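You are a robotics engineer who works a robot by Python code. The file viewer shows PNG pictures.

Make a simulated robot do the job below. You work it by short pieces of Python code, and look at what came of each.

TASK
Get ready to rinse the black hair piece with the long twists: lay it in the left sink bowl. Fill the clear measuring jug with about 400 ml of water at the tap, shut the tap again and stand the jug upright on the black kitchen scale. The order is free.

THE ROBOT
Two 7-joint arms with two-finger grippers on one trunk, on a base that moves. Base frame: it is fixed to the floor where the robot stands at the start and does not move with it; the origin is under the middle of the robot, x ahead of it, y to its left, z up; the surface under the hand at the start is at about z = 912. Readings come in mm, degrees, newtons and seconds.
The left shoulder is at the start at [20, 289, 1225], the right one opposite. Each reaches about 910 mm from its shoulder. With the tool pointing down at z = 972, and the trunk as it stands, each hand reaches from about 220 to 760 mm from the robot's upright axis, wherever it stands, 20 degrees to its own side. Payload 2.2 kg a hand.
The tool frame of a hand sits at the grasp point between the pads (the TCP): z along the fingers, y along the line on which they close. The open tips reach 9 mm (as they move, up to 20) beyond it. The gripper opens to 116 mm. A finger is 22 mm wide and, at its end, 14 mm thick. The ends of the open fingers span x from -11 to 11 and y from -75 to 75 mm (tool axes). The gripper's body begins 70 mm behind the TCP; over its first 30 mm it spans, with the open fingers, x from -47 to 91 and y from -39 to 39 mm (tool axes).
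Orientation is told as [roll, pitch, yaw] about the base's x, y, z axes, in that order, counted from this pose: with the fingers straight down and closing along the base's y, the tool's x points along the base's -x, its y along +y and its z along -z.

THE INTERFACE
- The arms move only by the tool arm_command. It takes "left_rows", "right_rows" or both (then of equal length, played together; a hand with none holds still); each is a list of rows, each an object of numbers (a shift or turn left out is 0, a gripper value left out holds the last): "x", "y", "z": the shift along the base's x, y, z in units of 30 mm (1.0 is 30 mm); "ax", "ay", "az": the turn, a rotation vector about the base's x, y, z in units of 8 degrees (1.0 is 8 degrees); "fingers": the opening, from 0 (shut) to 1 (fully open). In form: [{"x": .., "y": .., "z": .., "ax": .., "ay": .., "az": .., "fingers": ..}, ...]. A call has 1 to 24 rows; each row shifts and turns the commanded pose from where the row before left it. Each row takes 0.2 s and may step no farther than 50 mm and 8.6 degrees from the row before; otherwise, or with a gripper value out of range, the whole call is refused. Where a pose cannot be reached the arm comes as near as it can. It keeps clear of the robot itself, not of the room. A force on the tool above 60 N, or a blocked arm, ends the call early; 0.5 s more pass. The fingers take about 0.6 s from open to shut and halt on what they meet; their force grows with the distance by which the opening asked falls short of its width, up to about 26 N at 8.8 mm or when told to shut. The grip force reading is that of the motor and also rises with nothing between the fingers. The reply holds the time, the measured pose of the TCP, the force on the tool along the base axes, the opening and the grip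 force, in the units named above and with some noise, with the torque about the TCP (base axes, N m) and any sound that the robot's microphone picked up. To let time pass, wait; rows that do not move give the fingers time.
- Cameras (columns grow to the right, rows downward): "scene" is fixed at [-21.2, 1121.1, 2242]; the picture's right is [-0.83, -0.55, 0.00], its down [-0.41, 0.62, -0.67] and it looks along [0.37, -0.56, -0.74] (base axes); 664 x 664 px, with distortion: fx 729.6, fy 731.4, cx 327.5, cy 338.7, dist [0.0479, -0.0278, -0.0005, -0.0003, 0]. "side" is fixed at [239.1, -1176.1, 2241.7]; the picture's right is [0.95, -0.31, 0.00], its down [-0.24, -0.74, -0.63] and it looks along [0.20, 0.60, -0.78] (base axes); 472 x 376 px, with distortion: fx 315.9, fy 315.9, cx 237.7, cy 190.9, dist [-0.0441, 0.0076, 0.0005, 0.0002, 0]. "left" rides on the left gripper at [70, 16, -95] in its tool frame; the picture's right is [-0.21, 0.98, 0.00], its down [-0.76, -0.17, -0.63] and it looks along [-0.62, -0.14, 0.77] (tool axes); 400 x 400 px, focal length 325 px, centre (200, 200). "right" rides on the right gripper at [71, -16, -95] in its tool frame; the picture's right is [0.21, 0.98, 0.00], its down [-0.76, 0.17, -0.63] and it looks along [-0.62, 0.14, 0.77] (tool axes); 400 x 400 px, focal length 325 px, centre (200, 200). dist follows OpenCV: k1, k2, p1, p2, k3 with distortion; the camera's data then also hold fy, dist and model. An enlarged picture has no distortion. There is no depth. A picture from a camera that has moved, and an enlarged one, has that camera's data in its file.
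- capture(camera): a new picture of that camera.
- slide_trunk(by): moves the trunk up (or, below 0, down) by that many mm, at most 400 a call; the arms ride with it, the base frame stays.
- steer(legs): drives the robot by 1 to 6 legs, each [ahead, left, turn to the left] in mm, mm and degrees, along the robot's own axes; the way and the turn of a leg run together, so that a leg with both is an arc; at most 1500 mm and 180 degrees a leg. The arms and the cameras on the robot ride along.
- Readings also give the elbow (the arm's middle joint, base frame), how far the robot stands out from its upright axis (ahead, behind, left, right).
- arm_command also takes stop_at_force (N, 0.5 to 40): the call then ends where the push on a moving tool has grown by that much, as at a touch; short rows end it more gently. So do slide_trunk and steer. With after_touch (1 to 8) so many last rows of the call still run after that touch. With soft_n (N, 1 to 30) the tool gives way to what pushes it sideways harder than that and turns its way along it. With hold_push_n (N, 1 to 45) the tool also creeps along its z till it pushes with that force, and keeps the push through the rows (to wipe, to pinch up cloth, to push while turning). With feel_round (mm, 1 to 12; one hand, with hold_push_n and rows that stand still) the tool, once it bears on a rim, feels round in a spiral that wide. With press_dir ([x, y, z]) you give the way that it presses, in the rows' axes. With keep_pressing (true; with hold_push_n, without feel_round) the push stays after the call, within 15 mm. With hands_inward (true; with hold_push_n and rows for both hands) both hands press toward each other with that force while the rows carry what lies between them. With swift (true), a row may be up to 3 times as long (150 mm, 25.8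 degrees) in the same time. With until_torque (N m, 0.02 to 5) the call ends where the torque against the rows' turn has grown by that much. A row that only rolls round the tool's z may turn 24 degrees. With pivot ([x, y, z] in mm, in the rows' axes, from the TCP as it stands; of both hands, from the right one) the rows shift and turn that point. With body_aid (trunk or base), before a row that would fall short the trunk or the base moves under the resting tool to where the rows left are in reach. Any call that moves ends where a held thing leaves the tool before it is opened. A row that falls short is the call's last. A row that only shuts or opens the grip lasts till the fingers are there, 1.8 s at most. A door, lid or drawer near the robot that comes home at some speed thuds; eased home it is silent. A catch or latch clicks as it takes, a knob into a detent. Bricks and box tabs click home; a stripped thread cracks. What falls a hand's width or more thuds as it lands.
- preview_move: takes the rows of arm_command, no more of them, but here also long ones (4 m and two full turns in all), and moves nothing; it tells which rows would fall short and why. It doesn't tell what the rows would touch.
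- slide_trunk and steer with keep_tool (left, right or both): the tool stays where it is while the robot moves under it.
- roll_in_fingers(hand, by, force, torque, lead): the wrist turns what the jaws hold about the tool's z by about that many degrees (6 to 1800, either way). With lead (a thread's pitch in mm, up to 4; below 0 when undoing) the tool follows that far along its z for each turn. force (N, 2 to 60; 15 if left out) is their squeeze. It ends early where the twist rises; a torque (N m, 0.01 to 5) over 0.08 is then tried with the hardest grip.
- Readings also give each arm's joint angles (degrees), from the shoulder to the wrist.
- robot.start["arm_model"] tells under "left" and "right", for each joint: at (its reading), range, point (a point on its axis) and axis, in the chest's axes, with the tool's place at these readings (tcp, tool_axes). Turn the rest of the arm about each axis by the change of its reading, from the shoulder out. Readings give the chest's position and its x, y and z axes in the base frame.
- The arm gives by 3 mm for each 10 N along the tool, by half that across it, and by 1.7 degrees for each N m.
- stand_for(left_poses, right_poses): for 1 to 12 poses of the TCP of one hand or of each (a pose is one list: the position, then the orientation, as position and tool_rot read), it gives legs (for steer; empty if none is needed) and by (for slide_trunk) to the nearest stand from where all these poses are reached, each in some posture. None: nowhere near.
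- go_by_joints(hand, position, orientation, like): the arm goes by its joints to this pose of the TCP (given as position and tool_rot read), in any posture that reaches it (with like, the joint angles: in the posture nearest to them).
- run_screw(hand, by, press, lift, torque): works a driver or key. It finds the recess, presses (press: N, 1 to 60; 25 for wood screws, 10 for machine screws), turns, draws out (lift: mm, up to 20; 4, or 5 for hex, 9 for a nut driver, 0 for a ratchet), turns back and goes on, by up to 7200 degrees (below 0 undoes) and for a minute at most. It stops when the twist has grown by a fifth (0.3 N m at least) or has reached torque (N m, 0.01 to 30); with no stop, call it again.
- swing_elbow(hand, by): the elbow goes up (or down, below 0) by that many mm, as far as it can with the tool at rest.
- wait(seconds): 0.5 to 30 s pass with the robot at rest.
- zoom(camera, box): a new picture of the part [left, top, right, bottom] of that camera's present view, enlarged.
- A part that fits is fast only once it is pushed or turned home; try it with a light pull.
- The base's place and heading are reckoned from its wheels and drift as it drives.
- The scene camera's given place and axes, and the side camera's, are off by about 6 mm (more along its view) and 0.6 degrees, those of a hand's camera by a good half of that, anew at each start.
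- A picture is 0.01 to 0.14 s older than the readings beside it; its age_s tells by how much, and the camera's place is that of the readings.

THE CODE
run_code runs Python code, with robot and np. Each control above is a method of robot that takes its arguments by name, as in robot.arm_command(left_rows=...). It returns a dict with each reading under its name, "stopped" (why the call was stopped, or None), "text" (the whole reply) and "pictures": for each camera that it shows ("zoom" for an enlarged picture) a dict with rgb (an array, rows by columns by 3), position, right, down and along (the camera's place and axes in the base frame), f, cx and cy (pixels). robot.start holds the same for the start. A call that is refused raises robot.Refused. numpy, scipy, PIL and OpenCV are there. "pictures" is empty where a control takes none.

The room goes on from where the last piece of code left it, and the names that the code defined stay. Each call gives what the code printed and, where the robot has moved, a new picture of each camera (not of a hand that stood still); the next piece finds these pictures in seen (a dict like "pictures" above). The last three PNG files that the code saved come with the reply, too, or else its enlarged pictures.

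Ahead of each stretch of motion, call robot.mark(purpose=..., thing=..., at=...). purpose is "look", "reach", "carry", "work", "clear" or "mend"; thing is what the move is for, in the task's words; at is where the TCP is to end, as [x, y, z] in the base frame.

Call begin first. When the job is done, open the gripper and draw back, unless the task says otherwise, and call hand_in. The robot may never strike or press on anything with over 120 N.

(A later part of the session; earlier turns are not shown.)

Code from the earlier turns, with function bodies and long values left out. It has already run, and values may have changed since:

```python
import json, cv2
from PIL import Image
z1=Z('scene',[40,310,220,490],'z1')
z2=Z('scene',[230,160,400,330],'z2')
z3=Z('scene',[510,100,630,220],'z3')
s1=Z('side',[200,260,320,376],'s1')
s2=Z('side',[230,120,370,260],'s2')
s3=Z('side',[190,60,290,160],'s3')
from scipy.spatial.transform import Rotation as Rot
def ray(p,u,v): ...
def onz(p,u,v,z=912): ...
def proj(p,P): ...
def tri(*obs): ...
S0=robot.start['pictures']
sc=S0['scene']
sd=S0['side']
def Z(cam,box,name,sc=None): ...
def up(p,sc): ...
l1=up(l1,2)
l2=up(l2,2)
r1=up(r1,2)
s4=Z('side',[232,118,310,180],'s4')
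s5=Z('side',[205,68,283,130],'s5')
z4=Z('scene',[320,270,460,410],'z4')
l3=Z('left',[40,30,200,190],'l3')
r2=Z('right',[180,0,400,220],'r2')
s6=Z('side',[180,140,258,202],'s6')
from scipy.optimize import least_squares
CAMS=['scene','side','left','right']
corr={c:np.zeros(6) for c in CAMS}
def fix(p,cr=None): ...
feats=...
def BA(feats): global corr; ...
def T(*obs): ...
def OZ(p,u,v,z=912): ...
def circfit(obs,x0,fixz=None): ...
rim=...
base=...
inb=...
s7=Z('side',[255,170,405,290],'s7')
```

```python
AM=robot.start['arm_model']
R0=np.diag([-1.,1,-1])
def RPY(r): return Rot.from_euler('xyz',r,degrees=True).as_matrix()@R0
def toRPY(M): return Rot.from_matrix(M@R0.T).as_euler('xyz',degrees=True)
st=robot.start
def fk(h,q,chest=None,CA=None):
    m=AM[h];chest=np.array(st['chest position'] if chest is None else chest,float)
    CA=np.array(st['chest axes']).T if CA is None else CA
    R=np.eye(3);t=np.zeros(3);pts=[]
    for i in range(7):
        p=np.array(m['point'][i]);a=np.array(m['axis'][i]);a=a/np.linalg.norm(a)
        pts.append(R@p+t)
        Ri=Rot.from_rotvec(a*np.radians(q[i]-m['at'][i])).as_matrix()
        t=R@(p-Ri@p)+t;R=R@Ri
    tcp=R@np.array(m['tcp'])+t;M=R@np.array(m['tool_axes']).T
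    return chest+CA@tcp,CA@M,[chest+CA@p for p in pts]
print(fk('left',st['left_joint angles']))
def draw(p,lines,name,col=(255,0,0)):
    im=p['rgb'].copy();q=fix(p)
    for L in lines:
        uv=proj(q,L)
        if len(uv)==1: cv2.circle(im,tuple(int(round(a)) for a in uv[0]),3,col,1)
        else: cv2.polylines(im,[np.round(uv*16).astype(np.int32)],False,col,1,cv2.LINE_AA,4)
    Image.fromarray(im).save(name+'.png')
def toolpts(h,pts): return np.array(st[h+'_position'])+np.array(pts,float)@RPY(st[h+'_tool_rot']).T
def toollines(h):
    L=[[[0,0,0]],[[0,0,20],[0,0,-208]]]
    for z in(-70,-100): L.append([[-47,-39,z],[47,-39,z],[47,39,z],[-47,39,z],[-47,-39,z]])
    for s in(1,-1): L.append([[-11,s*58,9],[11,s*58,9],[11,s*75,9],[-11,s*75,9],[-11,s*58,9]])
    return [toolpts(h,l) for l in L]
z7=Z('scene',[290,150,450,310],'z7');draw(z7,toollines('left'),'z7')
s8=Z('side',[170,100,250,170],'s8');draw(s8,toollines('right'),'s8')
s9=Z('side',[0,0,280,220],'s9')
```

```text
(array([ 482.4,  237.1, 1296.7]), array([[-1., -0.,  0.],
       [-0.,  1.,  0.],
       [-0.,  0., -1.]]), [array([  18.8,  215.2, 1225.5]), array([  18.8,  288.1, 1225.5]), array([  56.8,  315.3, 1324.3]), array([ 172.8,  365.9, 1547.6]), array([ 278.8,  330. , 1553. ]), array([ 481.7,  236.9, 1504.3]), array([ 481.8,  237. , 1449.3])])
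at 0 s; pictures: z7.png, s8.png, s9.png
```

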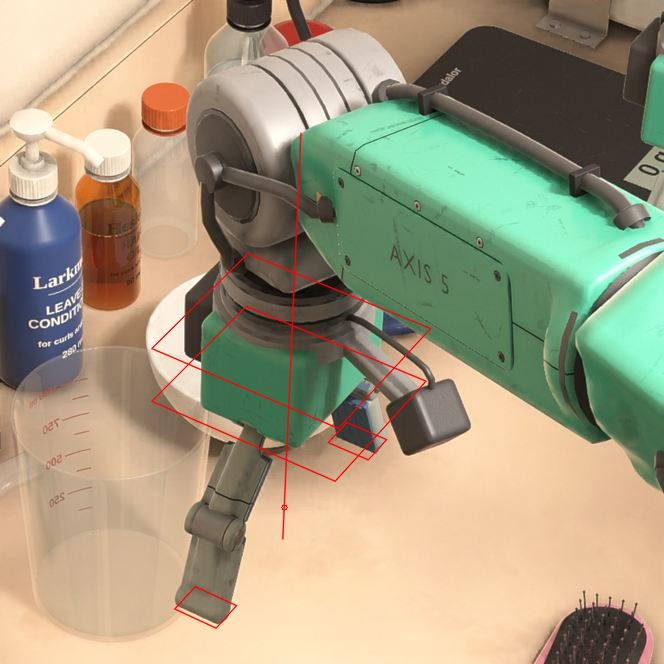

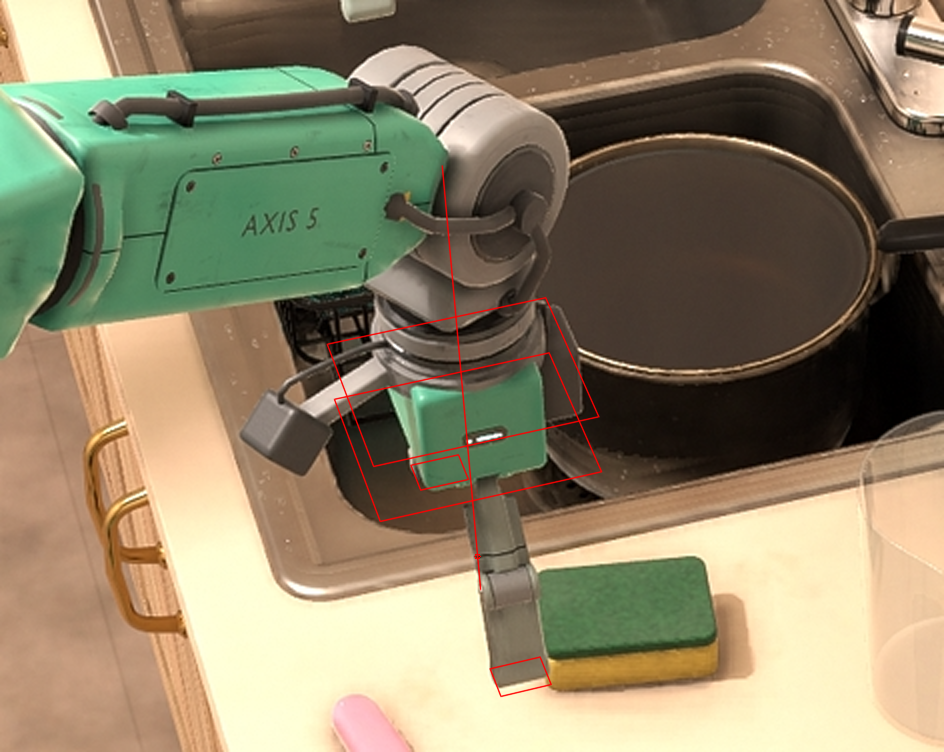

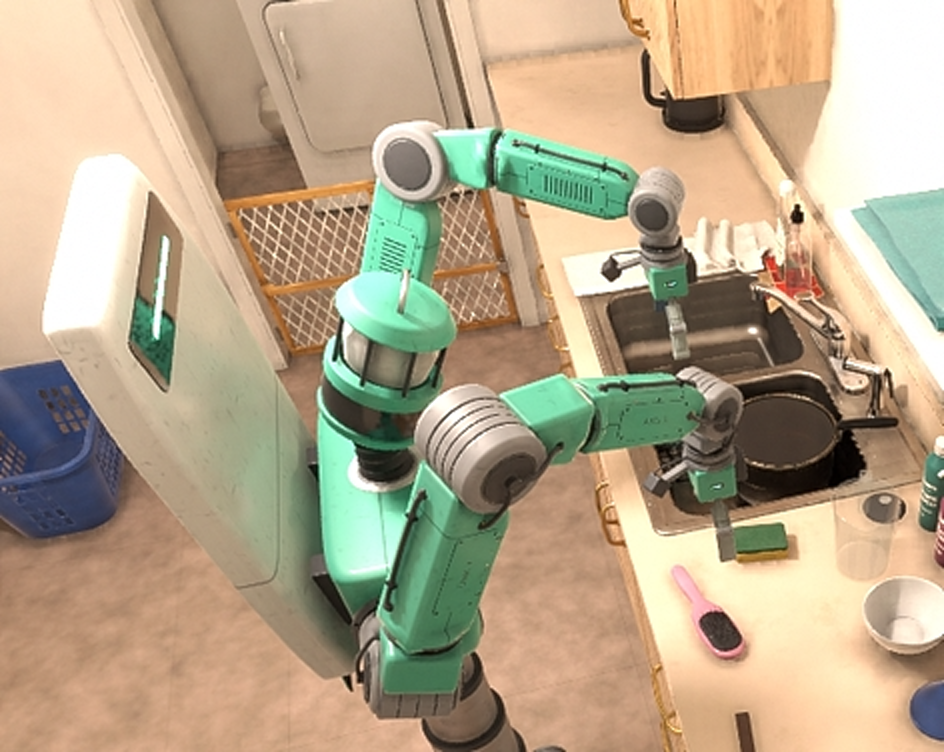

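```python
def side_R(yaw,pitch,roll=180):
    # fingers toward yaw, pitched down by pitch; roll 180 = camera on top
    return Rot.from_euler('z',yaw,degrees=True).as_matrix()@Rot.from_euler('y',-(90-pitch),degrees=True).as_matrix()@R0@Rot.from_euler('z',roll,degrees=True).as_matrix()
def ik(h,P,M,q0,chest=None,w=0.01):
    lo,hi=np.array(AM[h]['range']).T
    q0=np.clip(np.array(q0,float),lo+1,hi-1)
    def res(q):
        p,m,_=fk(h,q,chest)
        return np.concatenate([p-P,200*Rot.from_matrix(m@M.T).as_rotvec(),w*(q-q0)])
    s=least_squares(res,q0,bounds=(lo,hi))
    return s.x,np.linalg.norm(s.fun[:6])
rng=np.random.default_rng(0)
def allsol(h,P,M,chest,n=25):
    lo,hi=np.array(AM[h]['range']).T;out=[]
    for i in range(n):
        q,e=ik(h,P,M,rng.uniform(lo,hi),chest)
        if e<1: out.append((q,fk(h,q,chest)[2][3]))
    for q,el in sorted(out,key=lambda a:-a[1][2]): print(q,el)
o,d=ray(fix(s9),830,80);print('cabinet back corner',o+d*(1015-o[0])/d[0])
o,d=ray(fix(z1),100,420);print('wall base',o+d*(912-o[2])/d[2],OZ(l1,700,433))
for by in (0,-250):
    print(by);allsol('left',np.array([742,4,975.]),side_R(-10 if by==0 else 0,15),[3,by,1224.5])
```

```text
cabinet back corner [1015.   983.7 1312. ]
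wall base [972.5 652.3 912. ] [964.7 142.5 912. ]
0
[105.3 -23.    8.9  68.5  22.3  41.8 164.2] [ 348.2  141.1 1283.5]
[103.7 -16.8  18.2  68.5  19.6  44.2 154.8] [ 361.5  173.  1278.5]
[ 100.7  -10.2   28.8   68.4 -164.   -46.6  -35.7] [ 373.2  208.6 1264.6]
[ 100.7  -10.2   28.9   68.4 -164.   -46.7  -35.7] [ 373.2  208.8 1264.6]
[ 100.7  -10.1   28.9   68.4 -164.   -46.7  -35.7] [ 373.2  208.8 1264.5]
[ 76.6   8.1  77.9  68.5  -2.4  50.7 100.8] [ 371.9  308.8 1134.7]
[71.2  8.8 87.1 68.5 -5.8 50.3 93.2] [ 363.2  312.7 1106.5]
[ 61.1   7.8 104.4  68.5 -11.8  48.6  79.1] [ 341.5  307.1 1055.6]
[  53.8    5.1  117.1   68.4  164.   -46.6 -111.8] [ 321.7  292.1 1021.5]
[ 39.7  -7.7 147.   68.5 -24.2  39.4  39.8] [267.8 221.8 966.5]
[ 39.7  -7.7 147.   68.5 -24.2  39.4  39.8] [267.8 221.8 966.5]
[ 39.7  -7.7 147.   68.5 -24.2  39.4  39.8] [267.8 221.8 966.5]
-250
[ 106.   -23.   -23.4   84.8    8.    47.5 -153.6] [ 353.3  -93.  1291.6]
[ 106.   -23.   -23.4   84.8    8.    47.5 -153.6] [ 353.3  -93.  1291.6]
[ 106.   -23.   -23.4   84.7    8.    47.5 -153.6] [ 353.3  -93.  1291.6]
[102.1  21.2  33.7  84.7  -1.1  50.8 141.5] [ 362.   153.4 1272.4]
[ 95.8  28.   46.8  84.7  -3.1  50.5 129.2] [ 351.2  188.5 1237.7]
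[ 90.3  31.8  56.8  84.7  -4.4  50.1 120.6] [ 341.9  207.3 1209.7]
[ 77.8  36.2  77.1  84.7  -6.5  48.9 104.7] [ 321.7  228.3 1152.5]
[ 74.6  36.7  82.   84.7  -6.9  48.6 101. ] [ 316.6  230.4 1138.6]
[66.1 36.9 95.  84.7 -7.9 47.6 91.3] [ 303.1  231.2 1102.6]
[64.3 36.7 97.9 84.7 -8.1 47.4 89.1] [ 300.   230.5 1094.5]
[ 38.3  23.3 142.7  84.7  -9.3  42.9  49.6] [249.8 164.2 972.4]
[ 36.4  20.8 147.   84.7  -9.2  42.4  44.7] [245.  150.9 962. ]
[ 36.4  20.8 147.   84.7  -9.2  42.4  44.7] [245.  150.9 962. ]
[ 36.4  20.8 147.   84.7  -9.2  42.4  44.7] [245.  150.9 962. ]
at 0 s; pictures: none, as the robot has not moved
```

```python
def resg(x):
    a,b,c=x;r=[]
    r+=list(proj(fix(z7),toolpts('left',[[a,b,c]]))[0]-[295,449]);r+=list(proj(fix(z7),toolpts('left',[[-a,b,c]]))[0]-[202,407])
    r+=list(proj(fix(s8),toolpts('right',[[a,-b,c]]))[0]-[422,491]);r+=list(proj(fix(s8),toolpts('right',[[-a,-b,c]]))[0]-[546,466])
    return r
s=least_squares(resg,[24,35,-75]);print('body',s.x,s.fun)
def circ(c,r,z,n=60):
    t=np.linspace(0,2*np.pi,n);return np.stack([c[0]+r*np.cos(t),c[1]+r*np.sin(t),np.full(n,z)],1)
def sil_r(p,u,v,c):
    o,d=ray(fix(p),u,v);best=None
    ts=np.linspace(0,2500,25000);P=o+ts[:,None]*d
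    rr=np.hypot(P[:,0]-c[0],P[:,1]-c[1])-0.073*(P[:,2]-977)
    i=rr.argmin();return round(rr[i],1),round(P[i,2])
c=[742.5,3.5]
print([sil_r(l1,*q,c) for q in [(150,215),(398,290)]],[sil_r(r1,*q,c) for q in [(178,320),(493,310)]],[sil_r(s4,*q,c) for q in [(179,460),(401,480)]],[sil_r(z2,*q,c) for q in [(258,450),(415,440)]])
print('appliance',OZ(s1,335,35,940),OZ(s1,440,270,940),T((s7,295,420),(sc,482,66)))
q0=np.array(st['left_joint angles'])
Mg=side_R(-3,15)
G=np.array([742.5,3.5,967.]);Pre=G-Mg[:,2]*115+[0,0,25]
q1,e=ik('left',Pre,Mg,[100,5,50,85,10,50,130]);print(Pre,toRPY(Mg),q1,e)
for t in np.linspace(0,1,11):
    p,m,pts=fk('left',q0+(q1-q0)*t);print(p,m[:,2]*10,pts[5],pts[3])
def mkrows(P0,M0,Ps,Ms,fs=None):
    rows=[];p=np.array(P0,float);m=M0
    for i,(P,M) in enumerate(zip(Ps,Ms)):
        d=(np.array(P)-p)/30;a=np.degrees(Rot.from_matrix(M@m.T).as_rotvec())/8
        r=dict(x=float(d[0]),y=float(d[1]),z=float(d[2]),ax=float(a[0]),ay=float(a[1]),az=float(a[2]))
        if fs is not None and fs[i] is not None: r['fingers']=float(fs[i])
        rows.append(r);p=np.array(P);m=M
    return rows
FK=[fk('left',q0+(q1-q0)*t) for t in np.linspace(0,1,25)]
rows=mkrows(FK[0][0],FK[0][1],[f[0] for f in FK[1:]],[f[1] for f in FK[1:]])
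print([round(8*np.linalg.norm([r['ax'],r['ay'],r['az']]),1) for r in rows])
print(robot.preview_move(left_rows=rows))
```

```text
body [ 25.3  32.9 -73.5] [ 4.1 -1.2 -1.4 -1.9  5.   2.1 -0.2  0.6]
[(np.float64(51.8), 985), (np.float64(53.1), 982)] [(np.float64(54.7), 974), (np.float64(53.2), 987)] [(np.float64(51.7), 976), (np.float64(53.8), 972)] [(np.float64(53.4), 976), (np.float64(48.5), 982)]
appliance [ 655.5 -685.6  940. ] [  650.  -1000.8   940. ] (array([ 657.2, -691.1, 1242.1]), [5.4, 5.4])
[ 631.6    9.3 1021.8] [  0.  75. 177.] [103.1   1.9  49.5  96.2  18.5  74.4 128.4] 0.0009840268790623635
[ 482.4  237.1 1296.7] [  0.   0. -10.] [ 481.7  236.9 1504.3] [ 172.8  365.9 1547.6]
[ 523.1  178.2 1255.6] [ 1.1 -1.7 -9.8] [ 499.9  212.9 1459. ] [ 203.8  356.9 1533. ]
[ 556.9  120.9 1221.4] [ 2.1 -3.3 -9.2] [ 512.7  189.2 1412.4] [ 233.2  348.  1515.2]
[ 585.    69.2 1193.4] [ 3.1 -4.7 -8.3] [ 520.   165.9 1365.2] [ 260.8  339.  1494.5]
[ 608.6   26.3 1170.1] [ 4.2 -5.6 -7.1] [ 521.9  143.2 1318.1] [ 286.1  330.  1471. ]
[ 628.4   -5.3 1149.2] [ 5.3 -6.1 -5.9] [ 518.4  120.9 1271.9] [ 309.   321.  1445.1]
[ 644.   -24.4 1128.3] [ 6.5 -6.  -4.8] [ 509.8   99.3 1227.2] [ 329.1  312.1 1416.9]
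[ 654.   -30.9 1105.4] [ 7.6 -5.3 -3.8] [ 496.3   78.3 1184.6] [ 346.3  303.1 1386.8]
[ 656.6  -26.  1079.6] [ 8.6 -4.1 -3.1] [ 478.4   58.1 1144.8] [ 360.4  294.2 1355. ]
[ 649.7  -11.7 1051.1] [ 9.3 -2.4 -2.8] [ 456.6   38.6 1108.3] [ 371.2  285.3 1322.1]
[ 631.6    9.3 1021.8] [ 9.6 -0.5 -2.6] [ 431.3   19.8 1075.6] [ 378.6  276.5 1288.2]
[np.float64(6.0), np.float64(6.2), np.float64(6.5), np.float64(6.7), np.float64(6.9), np.float64(7.1), np.float64(7.3), np.float64(7.5), np.float64(7.6), np.float64(7.8), np.float64(7.9), np.float64(8.0), np.float64(8.0), np.float64(8.1), np.float64(8.1), np.float64(8.1), np.float64(8.1), np.float64(8.1), np.float64(8.0), np.float64(7.9), np.float64(7.8), np.float64(7.7), np.float64(7.5), np.float64(7.4)]
{'stopped': None, 'text': 'every row is in reach', 'every row is in reach': '', 'pictures': {}}
at 0 s; pictures: scene, side
```

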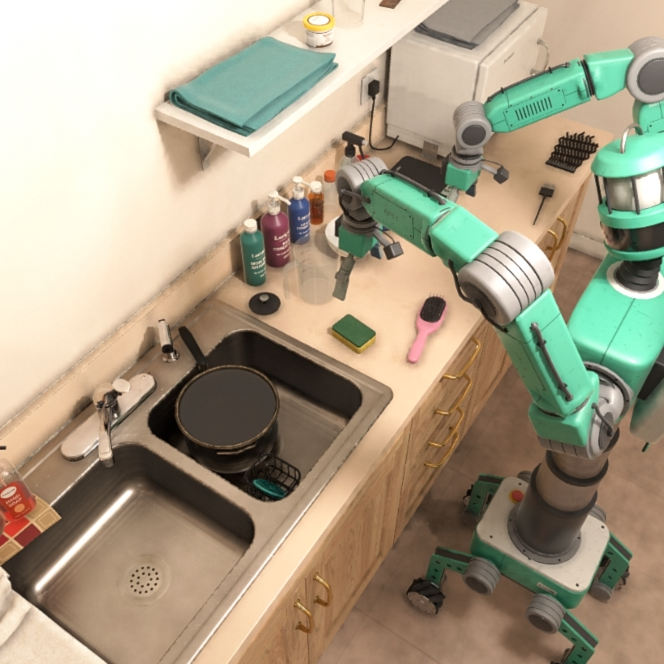

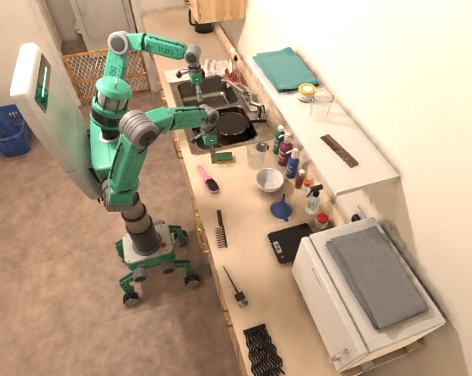

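```python
Pre=G-Mg[:,2]*150+[0,0,25]
q1,e=ik('left',Pre,Mg,[102,5,50,95,15,70,130]);print(Pre,q1,e)
def jugdist(P,c=(742.5,3.5)):
    r=np.hypot(P[0]-c[0],P[1]-c[1]);dz=max(0,P[2]-1060);return np.hypot(max(0,r-(48.5+0.073*(min(P[2],1060)-912))),dz)
mind=[]
for t in np.linspace(0,1,21):
    p,m,pts=fk('left',q0+(q1-q0)*t)
    mind.append(min(jugdist(p+m@np.array([a,b,9])) for a in(-11,11) for b in(-75,-58,58,75)))
print(np.round(mind))
def show(r,hs=('left','right')):
    global st
    st=r
    print('t',r['clock'],'stopped',r['stopped'],'base',r['robot x, y, heading'],'chest',r['chest position'])
    for h in hs: print(h,r[h+'_position'],r[h+'_tool_rot'],'F',r[h+'_ft_force'],'T',r[h+'_ft_torque'],'w',r[h+'_grip_width'],r[h+'_gripper_force'],'q',r[h+'_joint angles'],'el',r[h+'_elbow'])
    ex={k:v for k,v in r.items() if k not in robot.start}
    if ex: print(ex)
if min(mind)>30:
    robot.mark(purpose='reach',thing='clear measuring jug',at=G.tolist())
    r=robot.go_by_joints(hand='left',position=Pre.tolist(),orientation=toRPY(Mg).tolist(),like=q1.tolist());show(r)
```

```text
[ 597.8   11.1 1030.8] [104.4   3.   50.9 103.3  19.   79.9 128.8] 0.00043340270063160535
[328. 291. 258. 231. 208. 187. 171. 149. 130. 116. 107. 101.  96.  81.  65.  49.  36.  34.  45.  63.  88.]
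t 4.7 stopped None base [-2.7, 1.0, 0.1] chest [5.0, -0.6, 1223.6]
left [597.4, 10.9, 1030.7] [0.1, 74.9, 176.9] F [0.9, -0.4, -0.3] T [-0.01, 0.02, -0.03] w 114.3 0.0 q [103.5, 4.3, 52.8, 104.4, 18.0, 81.1, 127.0] el [378.9, 291.0, 1289.8]
right [455.1, -135.5, 1219.8] [0.0, 0.0, 0.1] F [0.8, 0.5, -0.6] T [0.0, -0.01, -0.03] w 114.4 0.0 q [158.5, 3.5, 28.3, 99.6, -14.5, -63.4, 32.3] el [181.5, -296.9, 1553.5]
at 5 s; pictures: scene, left, side
```

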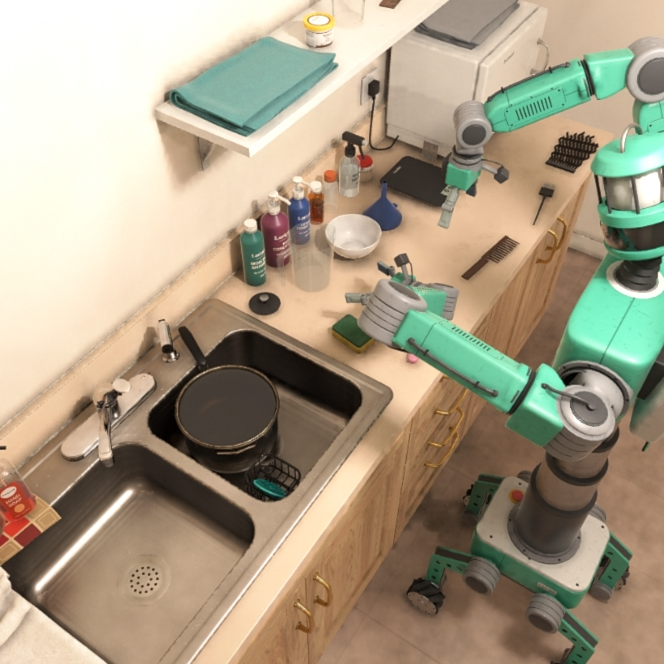

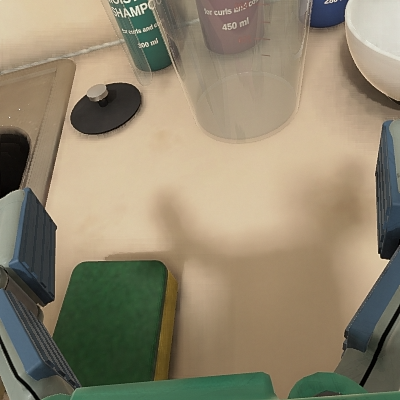

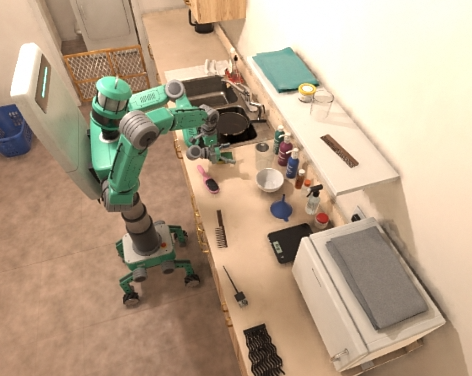

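```python
l4=Z('left',[140,0,330,190],'l4')
draw(l4,[circ(c,48.1,912),circ(c,53,977)],'l4o')
def SE(cam):
    p=dict(seen[cam]);p['cam']=cam;return p
lp=SE('left')
print(OZ(lp,106,108,914.7),OZ(lp,97,91,937))
z8=Z('scene',[320,120,480,280],'z8')
```

```text
[828.7 118.1 914.7] [828.8 117.6 937. ]
at 5 s; pictures: l4.png, l4o.png, z8.png
```

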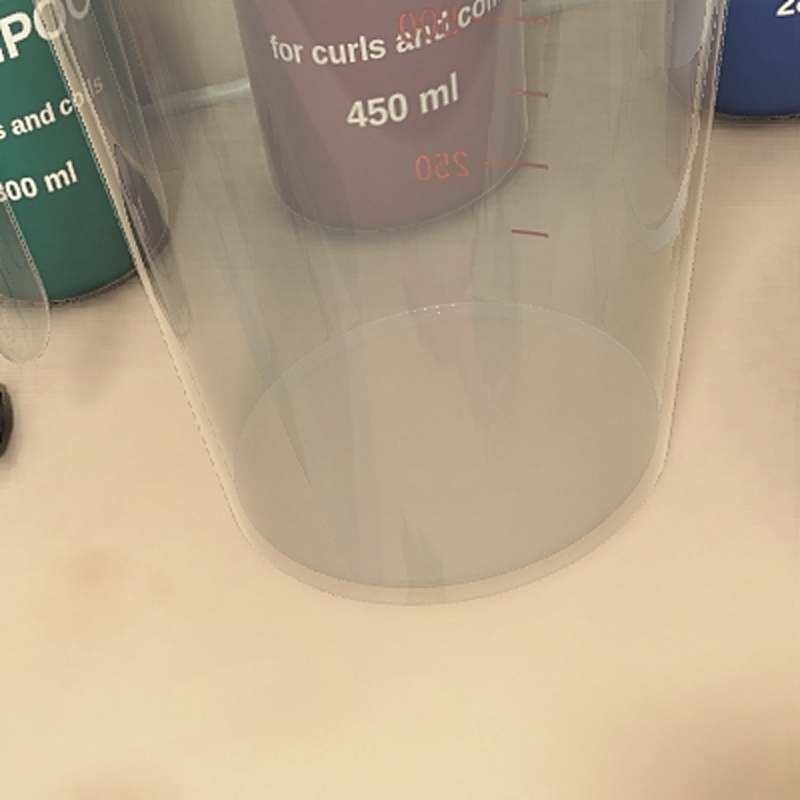

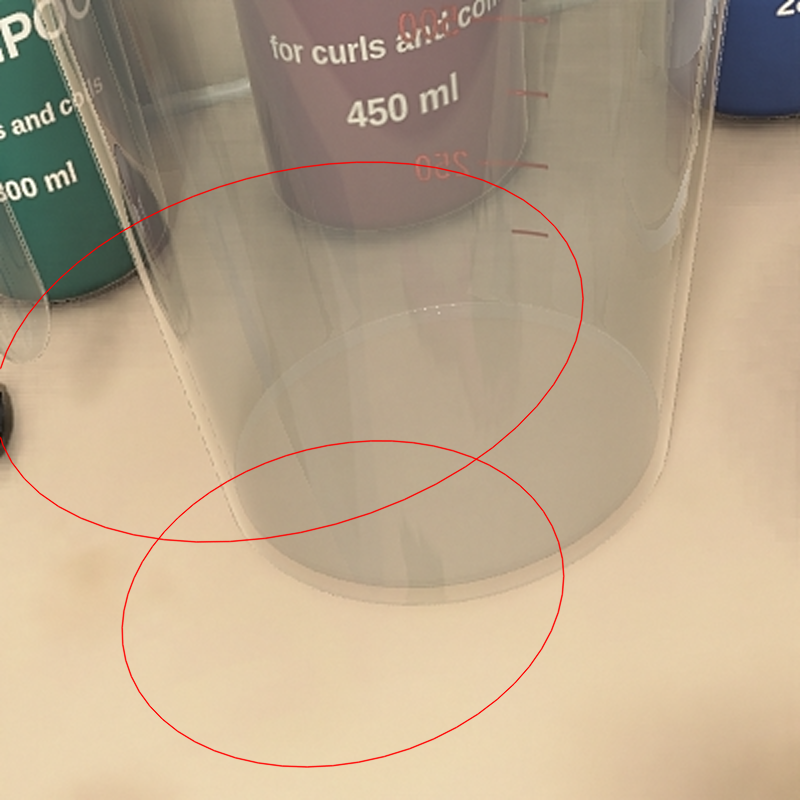

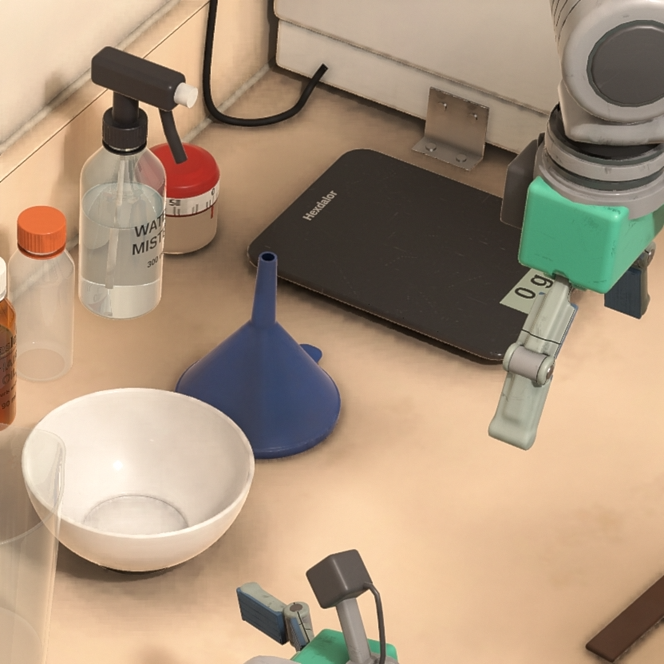

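```python
print(c,{k:v for k,v in l4.items() if k!='rgb'},{k:v for k,v in lp.items() if k!='rgb'})
print(circfit([(l4,*q) for q in [(410,605),(300,581),(540,580),(630,525),(255,548)]],[745,5,45],912))
print(circfit([(l4,*q) for q in [(410,587),(234,465),(480,301),(659,415),(300,358),(600,325),(580,539),(300,563)]],[745,5,45],915))
print(OZ(lp,238,143),OZ(l4,410,605))
print(proj(fix(l4),[[742.5,3.5,912]]),proj(fix(lp),[[742.5,3.5,912]]))
z9=Z('scene',[230,160,400,330],'z9');draw(z9,[circ(c,48.1,912),circ(c,58.7,1057)],'z9')
```

```text
[742.5, 3.5] {'position': array([ 523.8,   -0.1, 1123.3]), 'right': array([-0.1, -1. , -0.2]), 'down': array([-0.8,  0.2, -0.6]), 'along': array([ 0.6,  0.1, -0.8]), 'f': 1367.2, 'cx': 252.6, 'cy': 842.2, 'age_s': 0.034, 'cam': 'left'} {'position': array([ 523.8,   -0.1, 1123.3]), 'right': array([-0.1, -1. , -0.2]), 'down': array([-0.8,  0.2, -0.6]), 'along': array([ 0.6,  0.1, -0.8]), 'f': 324.7, 'cx': 200.0, 'cy': 200.0, 'age_s': 0.034, 'cam': 'left'}
(array([781.7, -27.9,  51.5]), array([ 0.1,  0. , -0.2,  0.1, -0. ]))
(array([781.4, -27.2,  48.7]), array([ 0.2, -0.2, -0.2, -0.5,  0.2,  0.5,  0.2, -0. ]))
[733.5 -11.9 912. ] [732.9 -11.2 912. ]
[[335.5 589.4]] [[219.7 140. ]]
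at 5 s; pictures: z9.png
```

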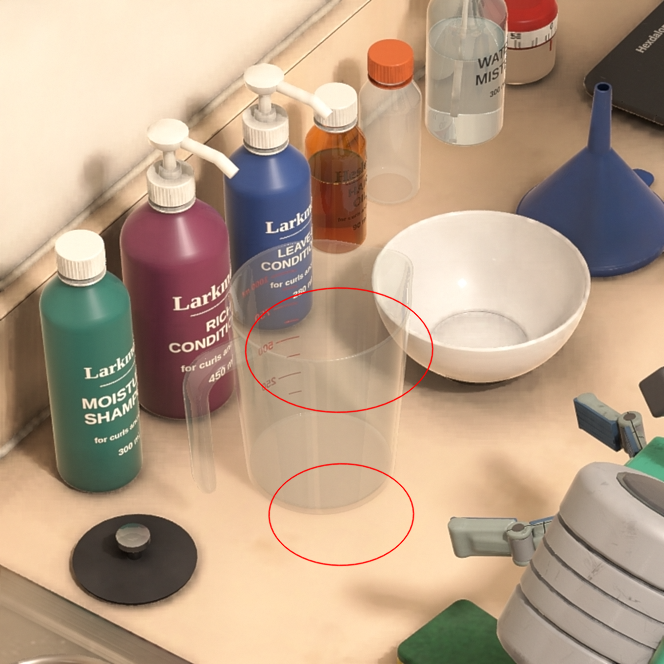

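```python
print(r['text'])
r3=Z('right',[50,170,290,410-10],'r3')
s10=Z('side',[232,130,320,200],'s10')
z10=Z('scene',[270,200,400,330],'z10')
```

```text
clock: 4.7
left_position: [597.4, 10.9, 1030.7]
left_tool_rot: [0.1, 74.9, 176.9]
left_ft_force: [0.9, -0.4, -0.3]
left_ft_torque: [-0.01, 0.02, -0.03]
left_grip_width: 114.3
left_gripper_force: 0.0
left_joint angles: [103.5, 4.3, 52.8, 104.4, 18.0, 81.1, 127.0]
left_elbow: [378.9, 291.0, 1289.8]
right_position: [455.1, -135.5, 1219.8]
right_tool_rot: [0.0, 0.0, 0.1]
right_ft_force: [0.8, 0.5, -0.6]
right_ft_torque: [0.0, -0.01, -0.03]
right_grip_width: 114.4
right_gripper_force: 0.0
right_joint angles: [158.5, 3.5, 28.3, 99.6, -14.5, -63.4, 32.3]
right_elbow: [181.5, -296.9, 1553.5]
trunk travel left (down, up): [-369.0, 121.0]
robot x, y, heading: [-2.7, 1.0, 0.1]
stands out: [614.0, 274.0, 364.0, 362.0]
chest position: [5.0, -0.6, 1223.6]
chest axes: [[1.0, 0.0, -0.0041], [0.0, 1.0, 0.0004], [0.0041, -0.0004, 1.0]]
at 5 s; pictures: r3.png, s10.png, z10.png
```

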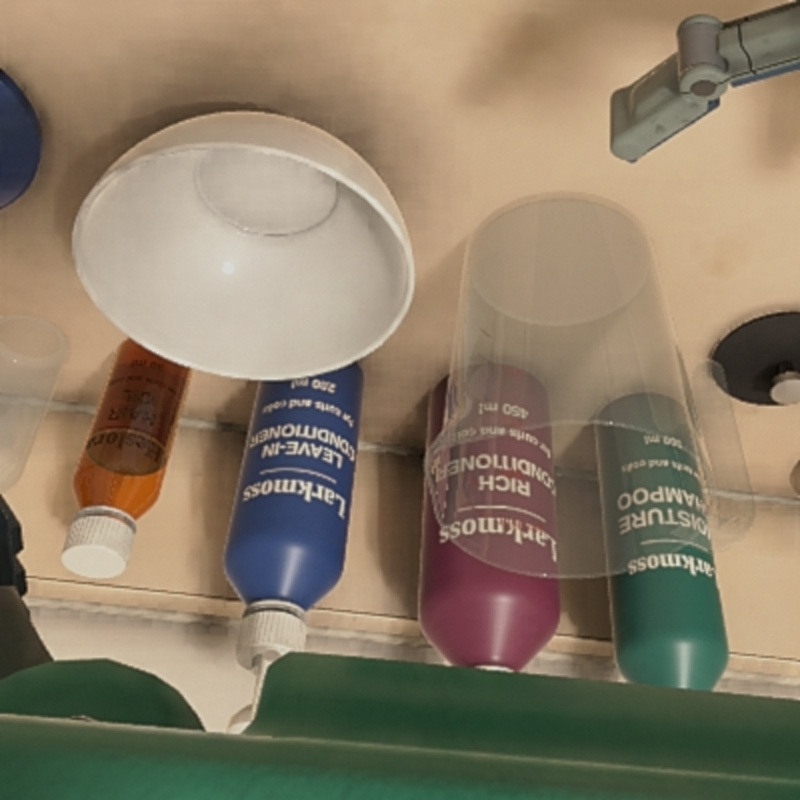

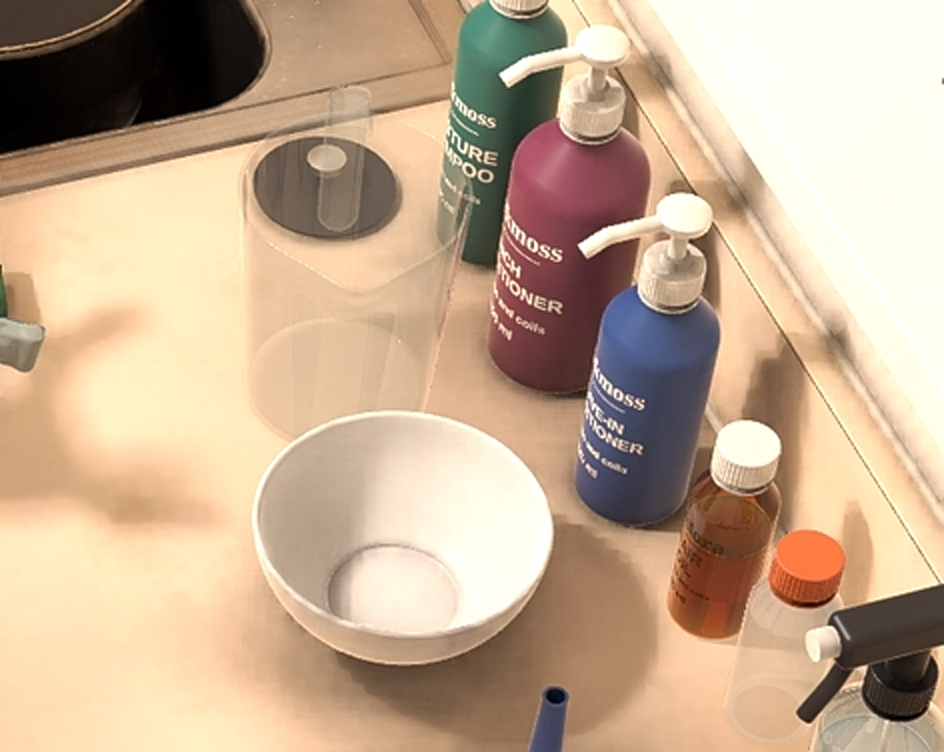

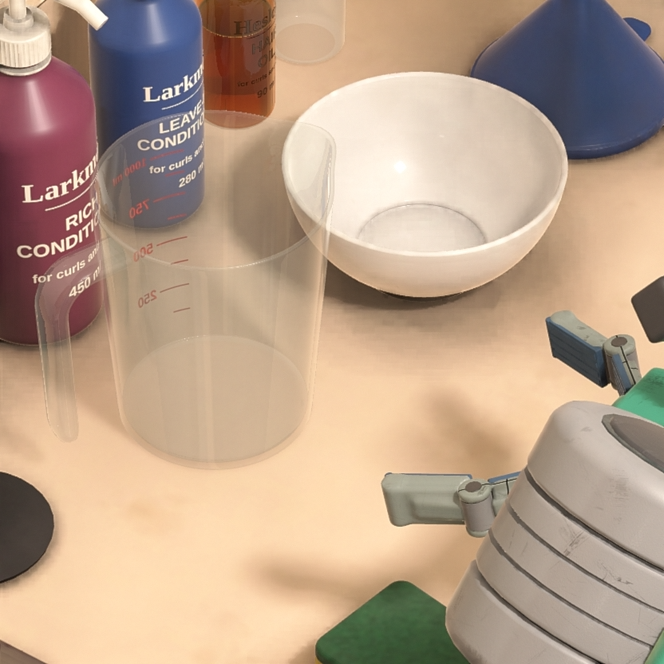

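```python
ob={'l4':[(l4,*q) for q in [(410,587),(234,465),(480,301),(659,415),(300,358),(600,325),(580,539),(300,563)]],
'r3':[(r3,*q) for q in [(560,197),(467,260),(560,326),(649,260)]],
'z10':[(z10,*q) for q in [(212,336),(122,400),(212,462),(306,400)]],
's10':[(s10,*q) for q in [(335,319),(252,385),(420,385),(280,332),(395,338)]]}
for k,o in ob.items(): print(k,circfit(o,[775,-25,48],915))
print(circfit(sum(ob.values(),[]),[775,-25,48,915]))
print('rim',circfit([(z10,*q) for q in [(95,190),(210,112),(210,269),(130,245),(300,240),(130,135)]]+[(r3,*q) for q in [(570,420),(580,578),(480,548),(715,500),(670,555)]]+[(s10,*q) for q in [(240,185),(275,130),(420,125),(463,190)]],[775,-25,58,1057]))
bw=[(z10,*q) for q in [(282,163),(425,72),(568,170),(425,263),(330,92),(530,103)]]+[(s10,*q) for q in [(252,520),(400,411),(554,525),(400,637),(300,437),(510,445)]]+[(r3,*q) for q in [(73,250),(260,379),(414,275),(240,142),(140,345),(370,352)]]
print('bowl',circfit(bw,[740,-180,75,980]))
print('handle bottom',T((z10,64,436),(r3,712,365),(s10,338,222),(l4,25,352)))
print('handle elbow',T((z10,50,285),(r3,735,520),(s10,351,93)))
print('lip',T((s10,358,290),(z10,330,131)))
for n,a,b in [('125',(548,236),(190,308)),('250',(548,167),(189,284)),('375',(548,95),(188,260)),('500',(548,21),(187,236))]:
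    print(n,T((l4,*a),(z10,*b)))
print('pump',T((s10,603,45),(z9,167,130)))
print('knuckle',[np.array(T((z10,*a),(r3,*b))[0]-st['left_position'])@RPY(st['left_tool_rot']) for a,b in [((621,342),(704,87))]])
```

```text
l4 (array([781.4, -27.2,  48.7]), array([ 0.2, -0.2, -0.2, -0.5,  0.2,  0.5,  0.2, -0. ]))
r3 (array([780.5, -29. ,  48.2]), array([ 0.3, -0.3,  0.3, -0.3]))
z10 (array([781.2, -29.1,  47.4]), array([-0.2,  0.2, -0.2,  0.2]))
s10 (array([780.5, -26.2,  45.6]), array([-0.2,  0.1, -0.2, -0. ,  0.3]))
(array([780. , -28.2,  47.6, 915.8]), array([ 0.9,  1.7,  0.7, -0.8,  1.9,  0.6,  0.2,  1.4,  1.3,  1.1,  0.1, -0.7,  0.1,  0.4, -1. , -0.6, -1. , -1.7, -2.6, -0.9, -1.1]))
rim (array([ 778.5,  -27.1,   57.6, 1057.5]), array([-0.5,  1.9,  0.4, -1.3, -0.9,  0.9,  2.8,  1.2, -4.4,  0.2,  0.4, -1.1, -1.1,  2.6, -0.9]))
bowl (array([ 751.2, -182.3,   75.6,  978.3]), array([-1.4,  0.2,  0.2,  3. ,  0.7,  0.8, -0.4, -0.6, -0.8, -1.2, -0.6,  1.6, -0.5,  0. , -1. , -0.3,  0.8, -0.5]))
handle bottom (array([811.5,  61.4, 942.7]), [1.8, 2.0, 2.2, 1.1])
handle elbow (array([ 813.5,   58.7, 1037.2]), [4.1, 4.6, 0.9])
lip (array([ 754.9,  -96.4, 1057.4]), [0.1, 0.1])
125 (array([818.2, -61.8, 933.4]), [0.6, 0.6])
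250 (array([819. , -62.5, 949.4]), [0.5, 0.5])
375 (array([819.8, -63.3, 964.8]), [0.5, 0.5])
500 (array([820.8, -64.2, 979.6]), [0.8, 0.8])
pump (array([ 902.4,  -41. , 1130.3]), [0.9, 0.9])
knuckle [array([ 12.6,  59.5, -39.2])]
at 5 s; pictures: none, as the robot has not moved
```

```python
from scipy.interpolate import CubicSpline, PchipInterpolator
from scipy.spatial.transform import Slerp
c=[780.8,-27.6]
print([sil_r(l4,*q,c) for q in [(113,215),(189,410),(724,30),(683,350)]],[sil_r(r3,*q,c) for q in [(452,340),(674,340)]])
def pose(h): return np.array(st[h+'_position'],float),RPY(st[h+'_tool_rot'])
def bez(pts,t):
    pts=[np.array(p,float) for p in pts]
    while len(pts)>1: pts=[a+(b-a)*t for a,b in zip(pts[:-1],pts[1:])]
    return pts[0]
def ease(n,k=0.6):
    t=np.arange(1,n+1)/n;return (1-k)*t+k*(3*t*t-2*t**3)
def path(h,ctrl,M=None,n=10,f=None,k=0.6,rspan=(0,1),start=None):
    P0,M0=start or pose(h)
    ts=ease(n,k);Ps=[bez([P0]+list(ctrl),t) for t in ts]
    if M is None: Ms=[M0]*n
    else:
        sl=Slerp([0,1],Rot.from_matrix([M0,M]));Ms=sl(np.clip((ts-rspan[0])/(rspan[1]-rspan[0]),0,1)).as_matrix()
    return mkrows(P0,M0,Ps,Ms,[f]*n)
Mg=side_R(-14,15)
G=np.array([780.8,-27.6,963.])
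A=G-Mg[:,2]*48
rows=path('left',[G-Mg[:,2]*115+[0,0,5],A],Mg,n=8,rspan=(0,.8))
print(A,robot.preview_move(left_rows=rows)['text'])
robot.mark(purpose='reach',thing='clear measuring jug',at=G.tolist())
r=robot.arm_command(left_rows=rows);show(r,['left'])
l5=Z('left',[0,0,400,400],'l5');draw(l5,[circ(c,48.6,915),circ(c,54.5,972)],'l5')
z11=Z('scene',[270,200,400,330],'z11')
```

```text
[(np.float64(56.1), 989), (np.float64(56.4), 944), (np.float64(54.3), 999), (np.float64(54.9), 936)] [(np.float64(55.8), 971), (np.float64(52.6), 977)]
[735.8 -16.4 975.4] every row is in reach
t 6.8 stopped None base [-2.7, 1.0, 0.1] chest [5.9, -0.5, 1225.5]
left [736.0, -15.3, 974.8] [-0.4, 75.0, 165.7] F [-0.4, 0.1, -0.7] T [-0.02, -0.04, -0.03] w 114.3 0.0 q [93.0, -0.2, 48.9, 70.4, 6.1, 48.7, 126.4] el [383.4, 261.9, 1225.4]
{"left joints allow a turn about the tool's z of": [90.0, -130.0]}
at 7 s; pictures: scene, left, side, l5.png, z11.png
```

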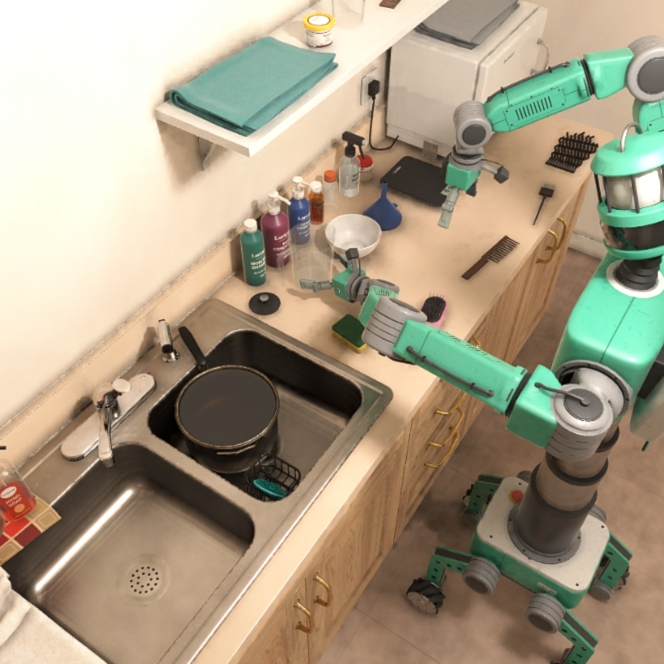

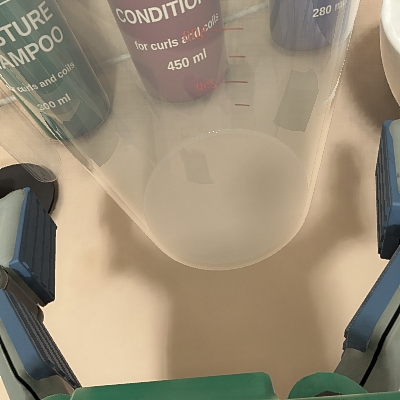

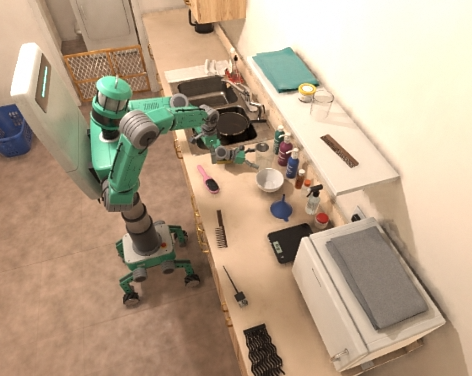

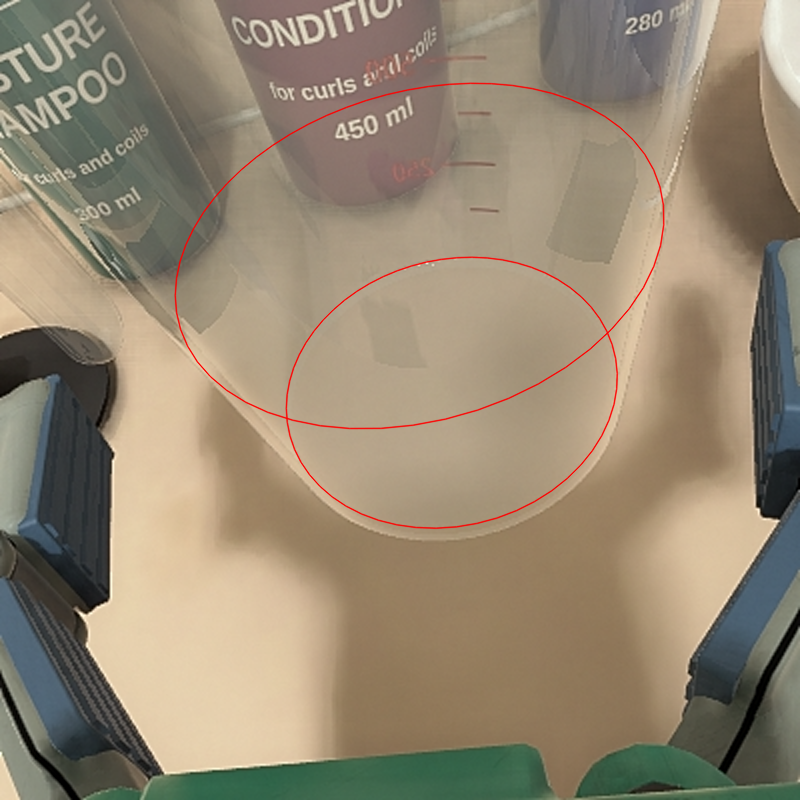

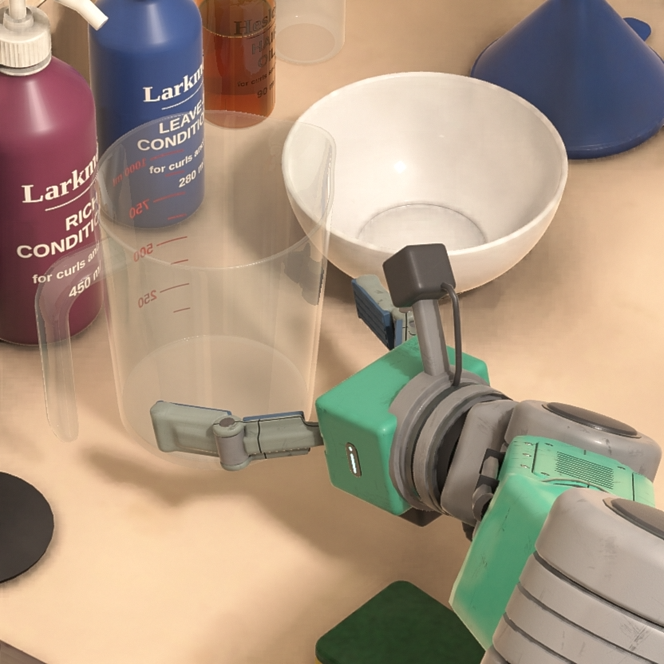

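```python
print(proj(fix(l5),toolpts('left',[[10,-57.2,9],[-10,-57.2,9],[10,57.2,9],[-10,57.2,9]])))
print(proj(l5,toolpts('left',[[10,-57.2,9],[-10,-57.2,9],[10,57.2,9],[-10,57.2,9]])))
print([sil_r(l5,*q,c) for q in [(150,312),(250,428),(290,472),(686,135),(650,280),(630,370)]])
print(circfit([(l5,*q) for q in [(435,541),(350,522),(520,527),(590,477)]],[780,-27,50],912))
P,M=pose('left');print((G-P)@M)
```

```text
[[106.2 360.2]
 [153.  435. ]
 [727.3 243.2]
 [717.  339.8]]
[[104.  359.7]
 [150.  433.4]
 [710.9 244.7]
 [702.4 339.2]]
[(np.float64(54.9), 991), (np.float64(56.1), 950), (np.float64(56.3), 927), (np.float64(54.7), 996), (np.float64(54.6), 963), (np.float64(55.1), 932)]
(array([781. , -28.3,  51.7]), array([-0.3,  0.1,  0.3, -0.1]))
[ 0.6  1.2 47.9]
at 7 s; pictures: none, as the robot has not moved
```

```python
G=np.array([780.5,-27.4,962.])
rows=path('left',[G],Mg,n=5)
r=robot.arm_command(left_rows=rows,stop_at_force=5);show(r,['left'])
if not r['stopped']:
    r=robot.arm_command(left_rows=[{'fingers':0}]);show(r,['left'])
l5=Z('left',[0,0,400,400],'l5');draw(l5,[circ(c,48.6,915),circ(c,54.5,972)],'l5')
z11=Z('scene',[270,200,400,330],'z11')
s11=Z('side',[222,130,310,200],'s11')
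```

```text
t 9.2 stopped None base [-2.7, 1.0, 0.1] chest [5.9, -0.9, 1225.5]
left [780.8, -27.1, 962.0] [-0.5, 75.0, 165.7] F [1.0, -0.6, -0.2] T [0.0, 0.0, 0.02] w 114.3 0.0 q [87.6, -5.8, 48.9, 52.3, 6.9, 38.6, 124.7] el [381.0, 229.2, 1192.1]
{"left joints allow a turn about the tool's z of": [330.0, -130.0]}
t 10.4 stopped None base [-2.7, 1.0, 0.1] chest [6.0, -0.9, 1225.5]
left [781.9, -26.9, 962.6] [-0.5, 75.0, 165.8] F [0.0, -0.1, -0.7] T [0.06, -0.03, -0.03] w 112.4 25.8 q [87.6, -5.7, 48.9, 52.2, 6.7, 38.5, 124.8] el [379.4, 227.0, 1189.3]
{'left_mean force': [0.12, -0.05, 0.37], 'right_mean force': [0.19, -0.05, -0.14], "left joints allow a turn about the tool's z of": [330.0, -130.0]}
at 10 s; pictures: scene, left, side, l5.png, z11.png, s11.png
```

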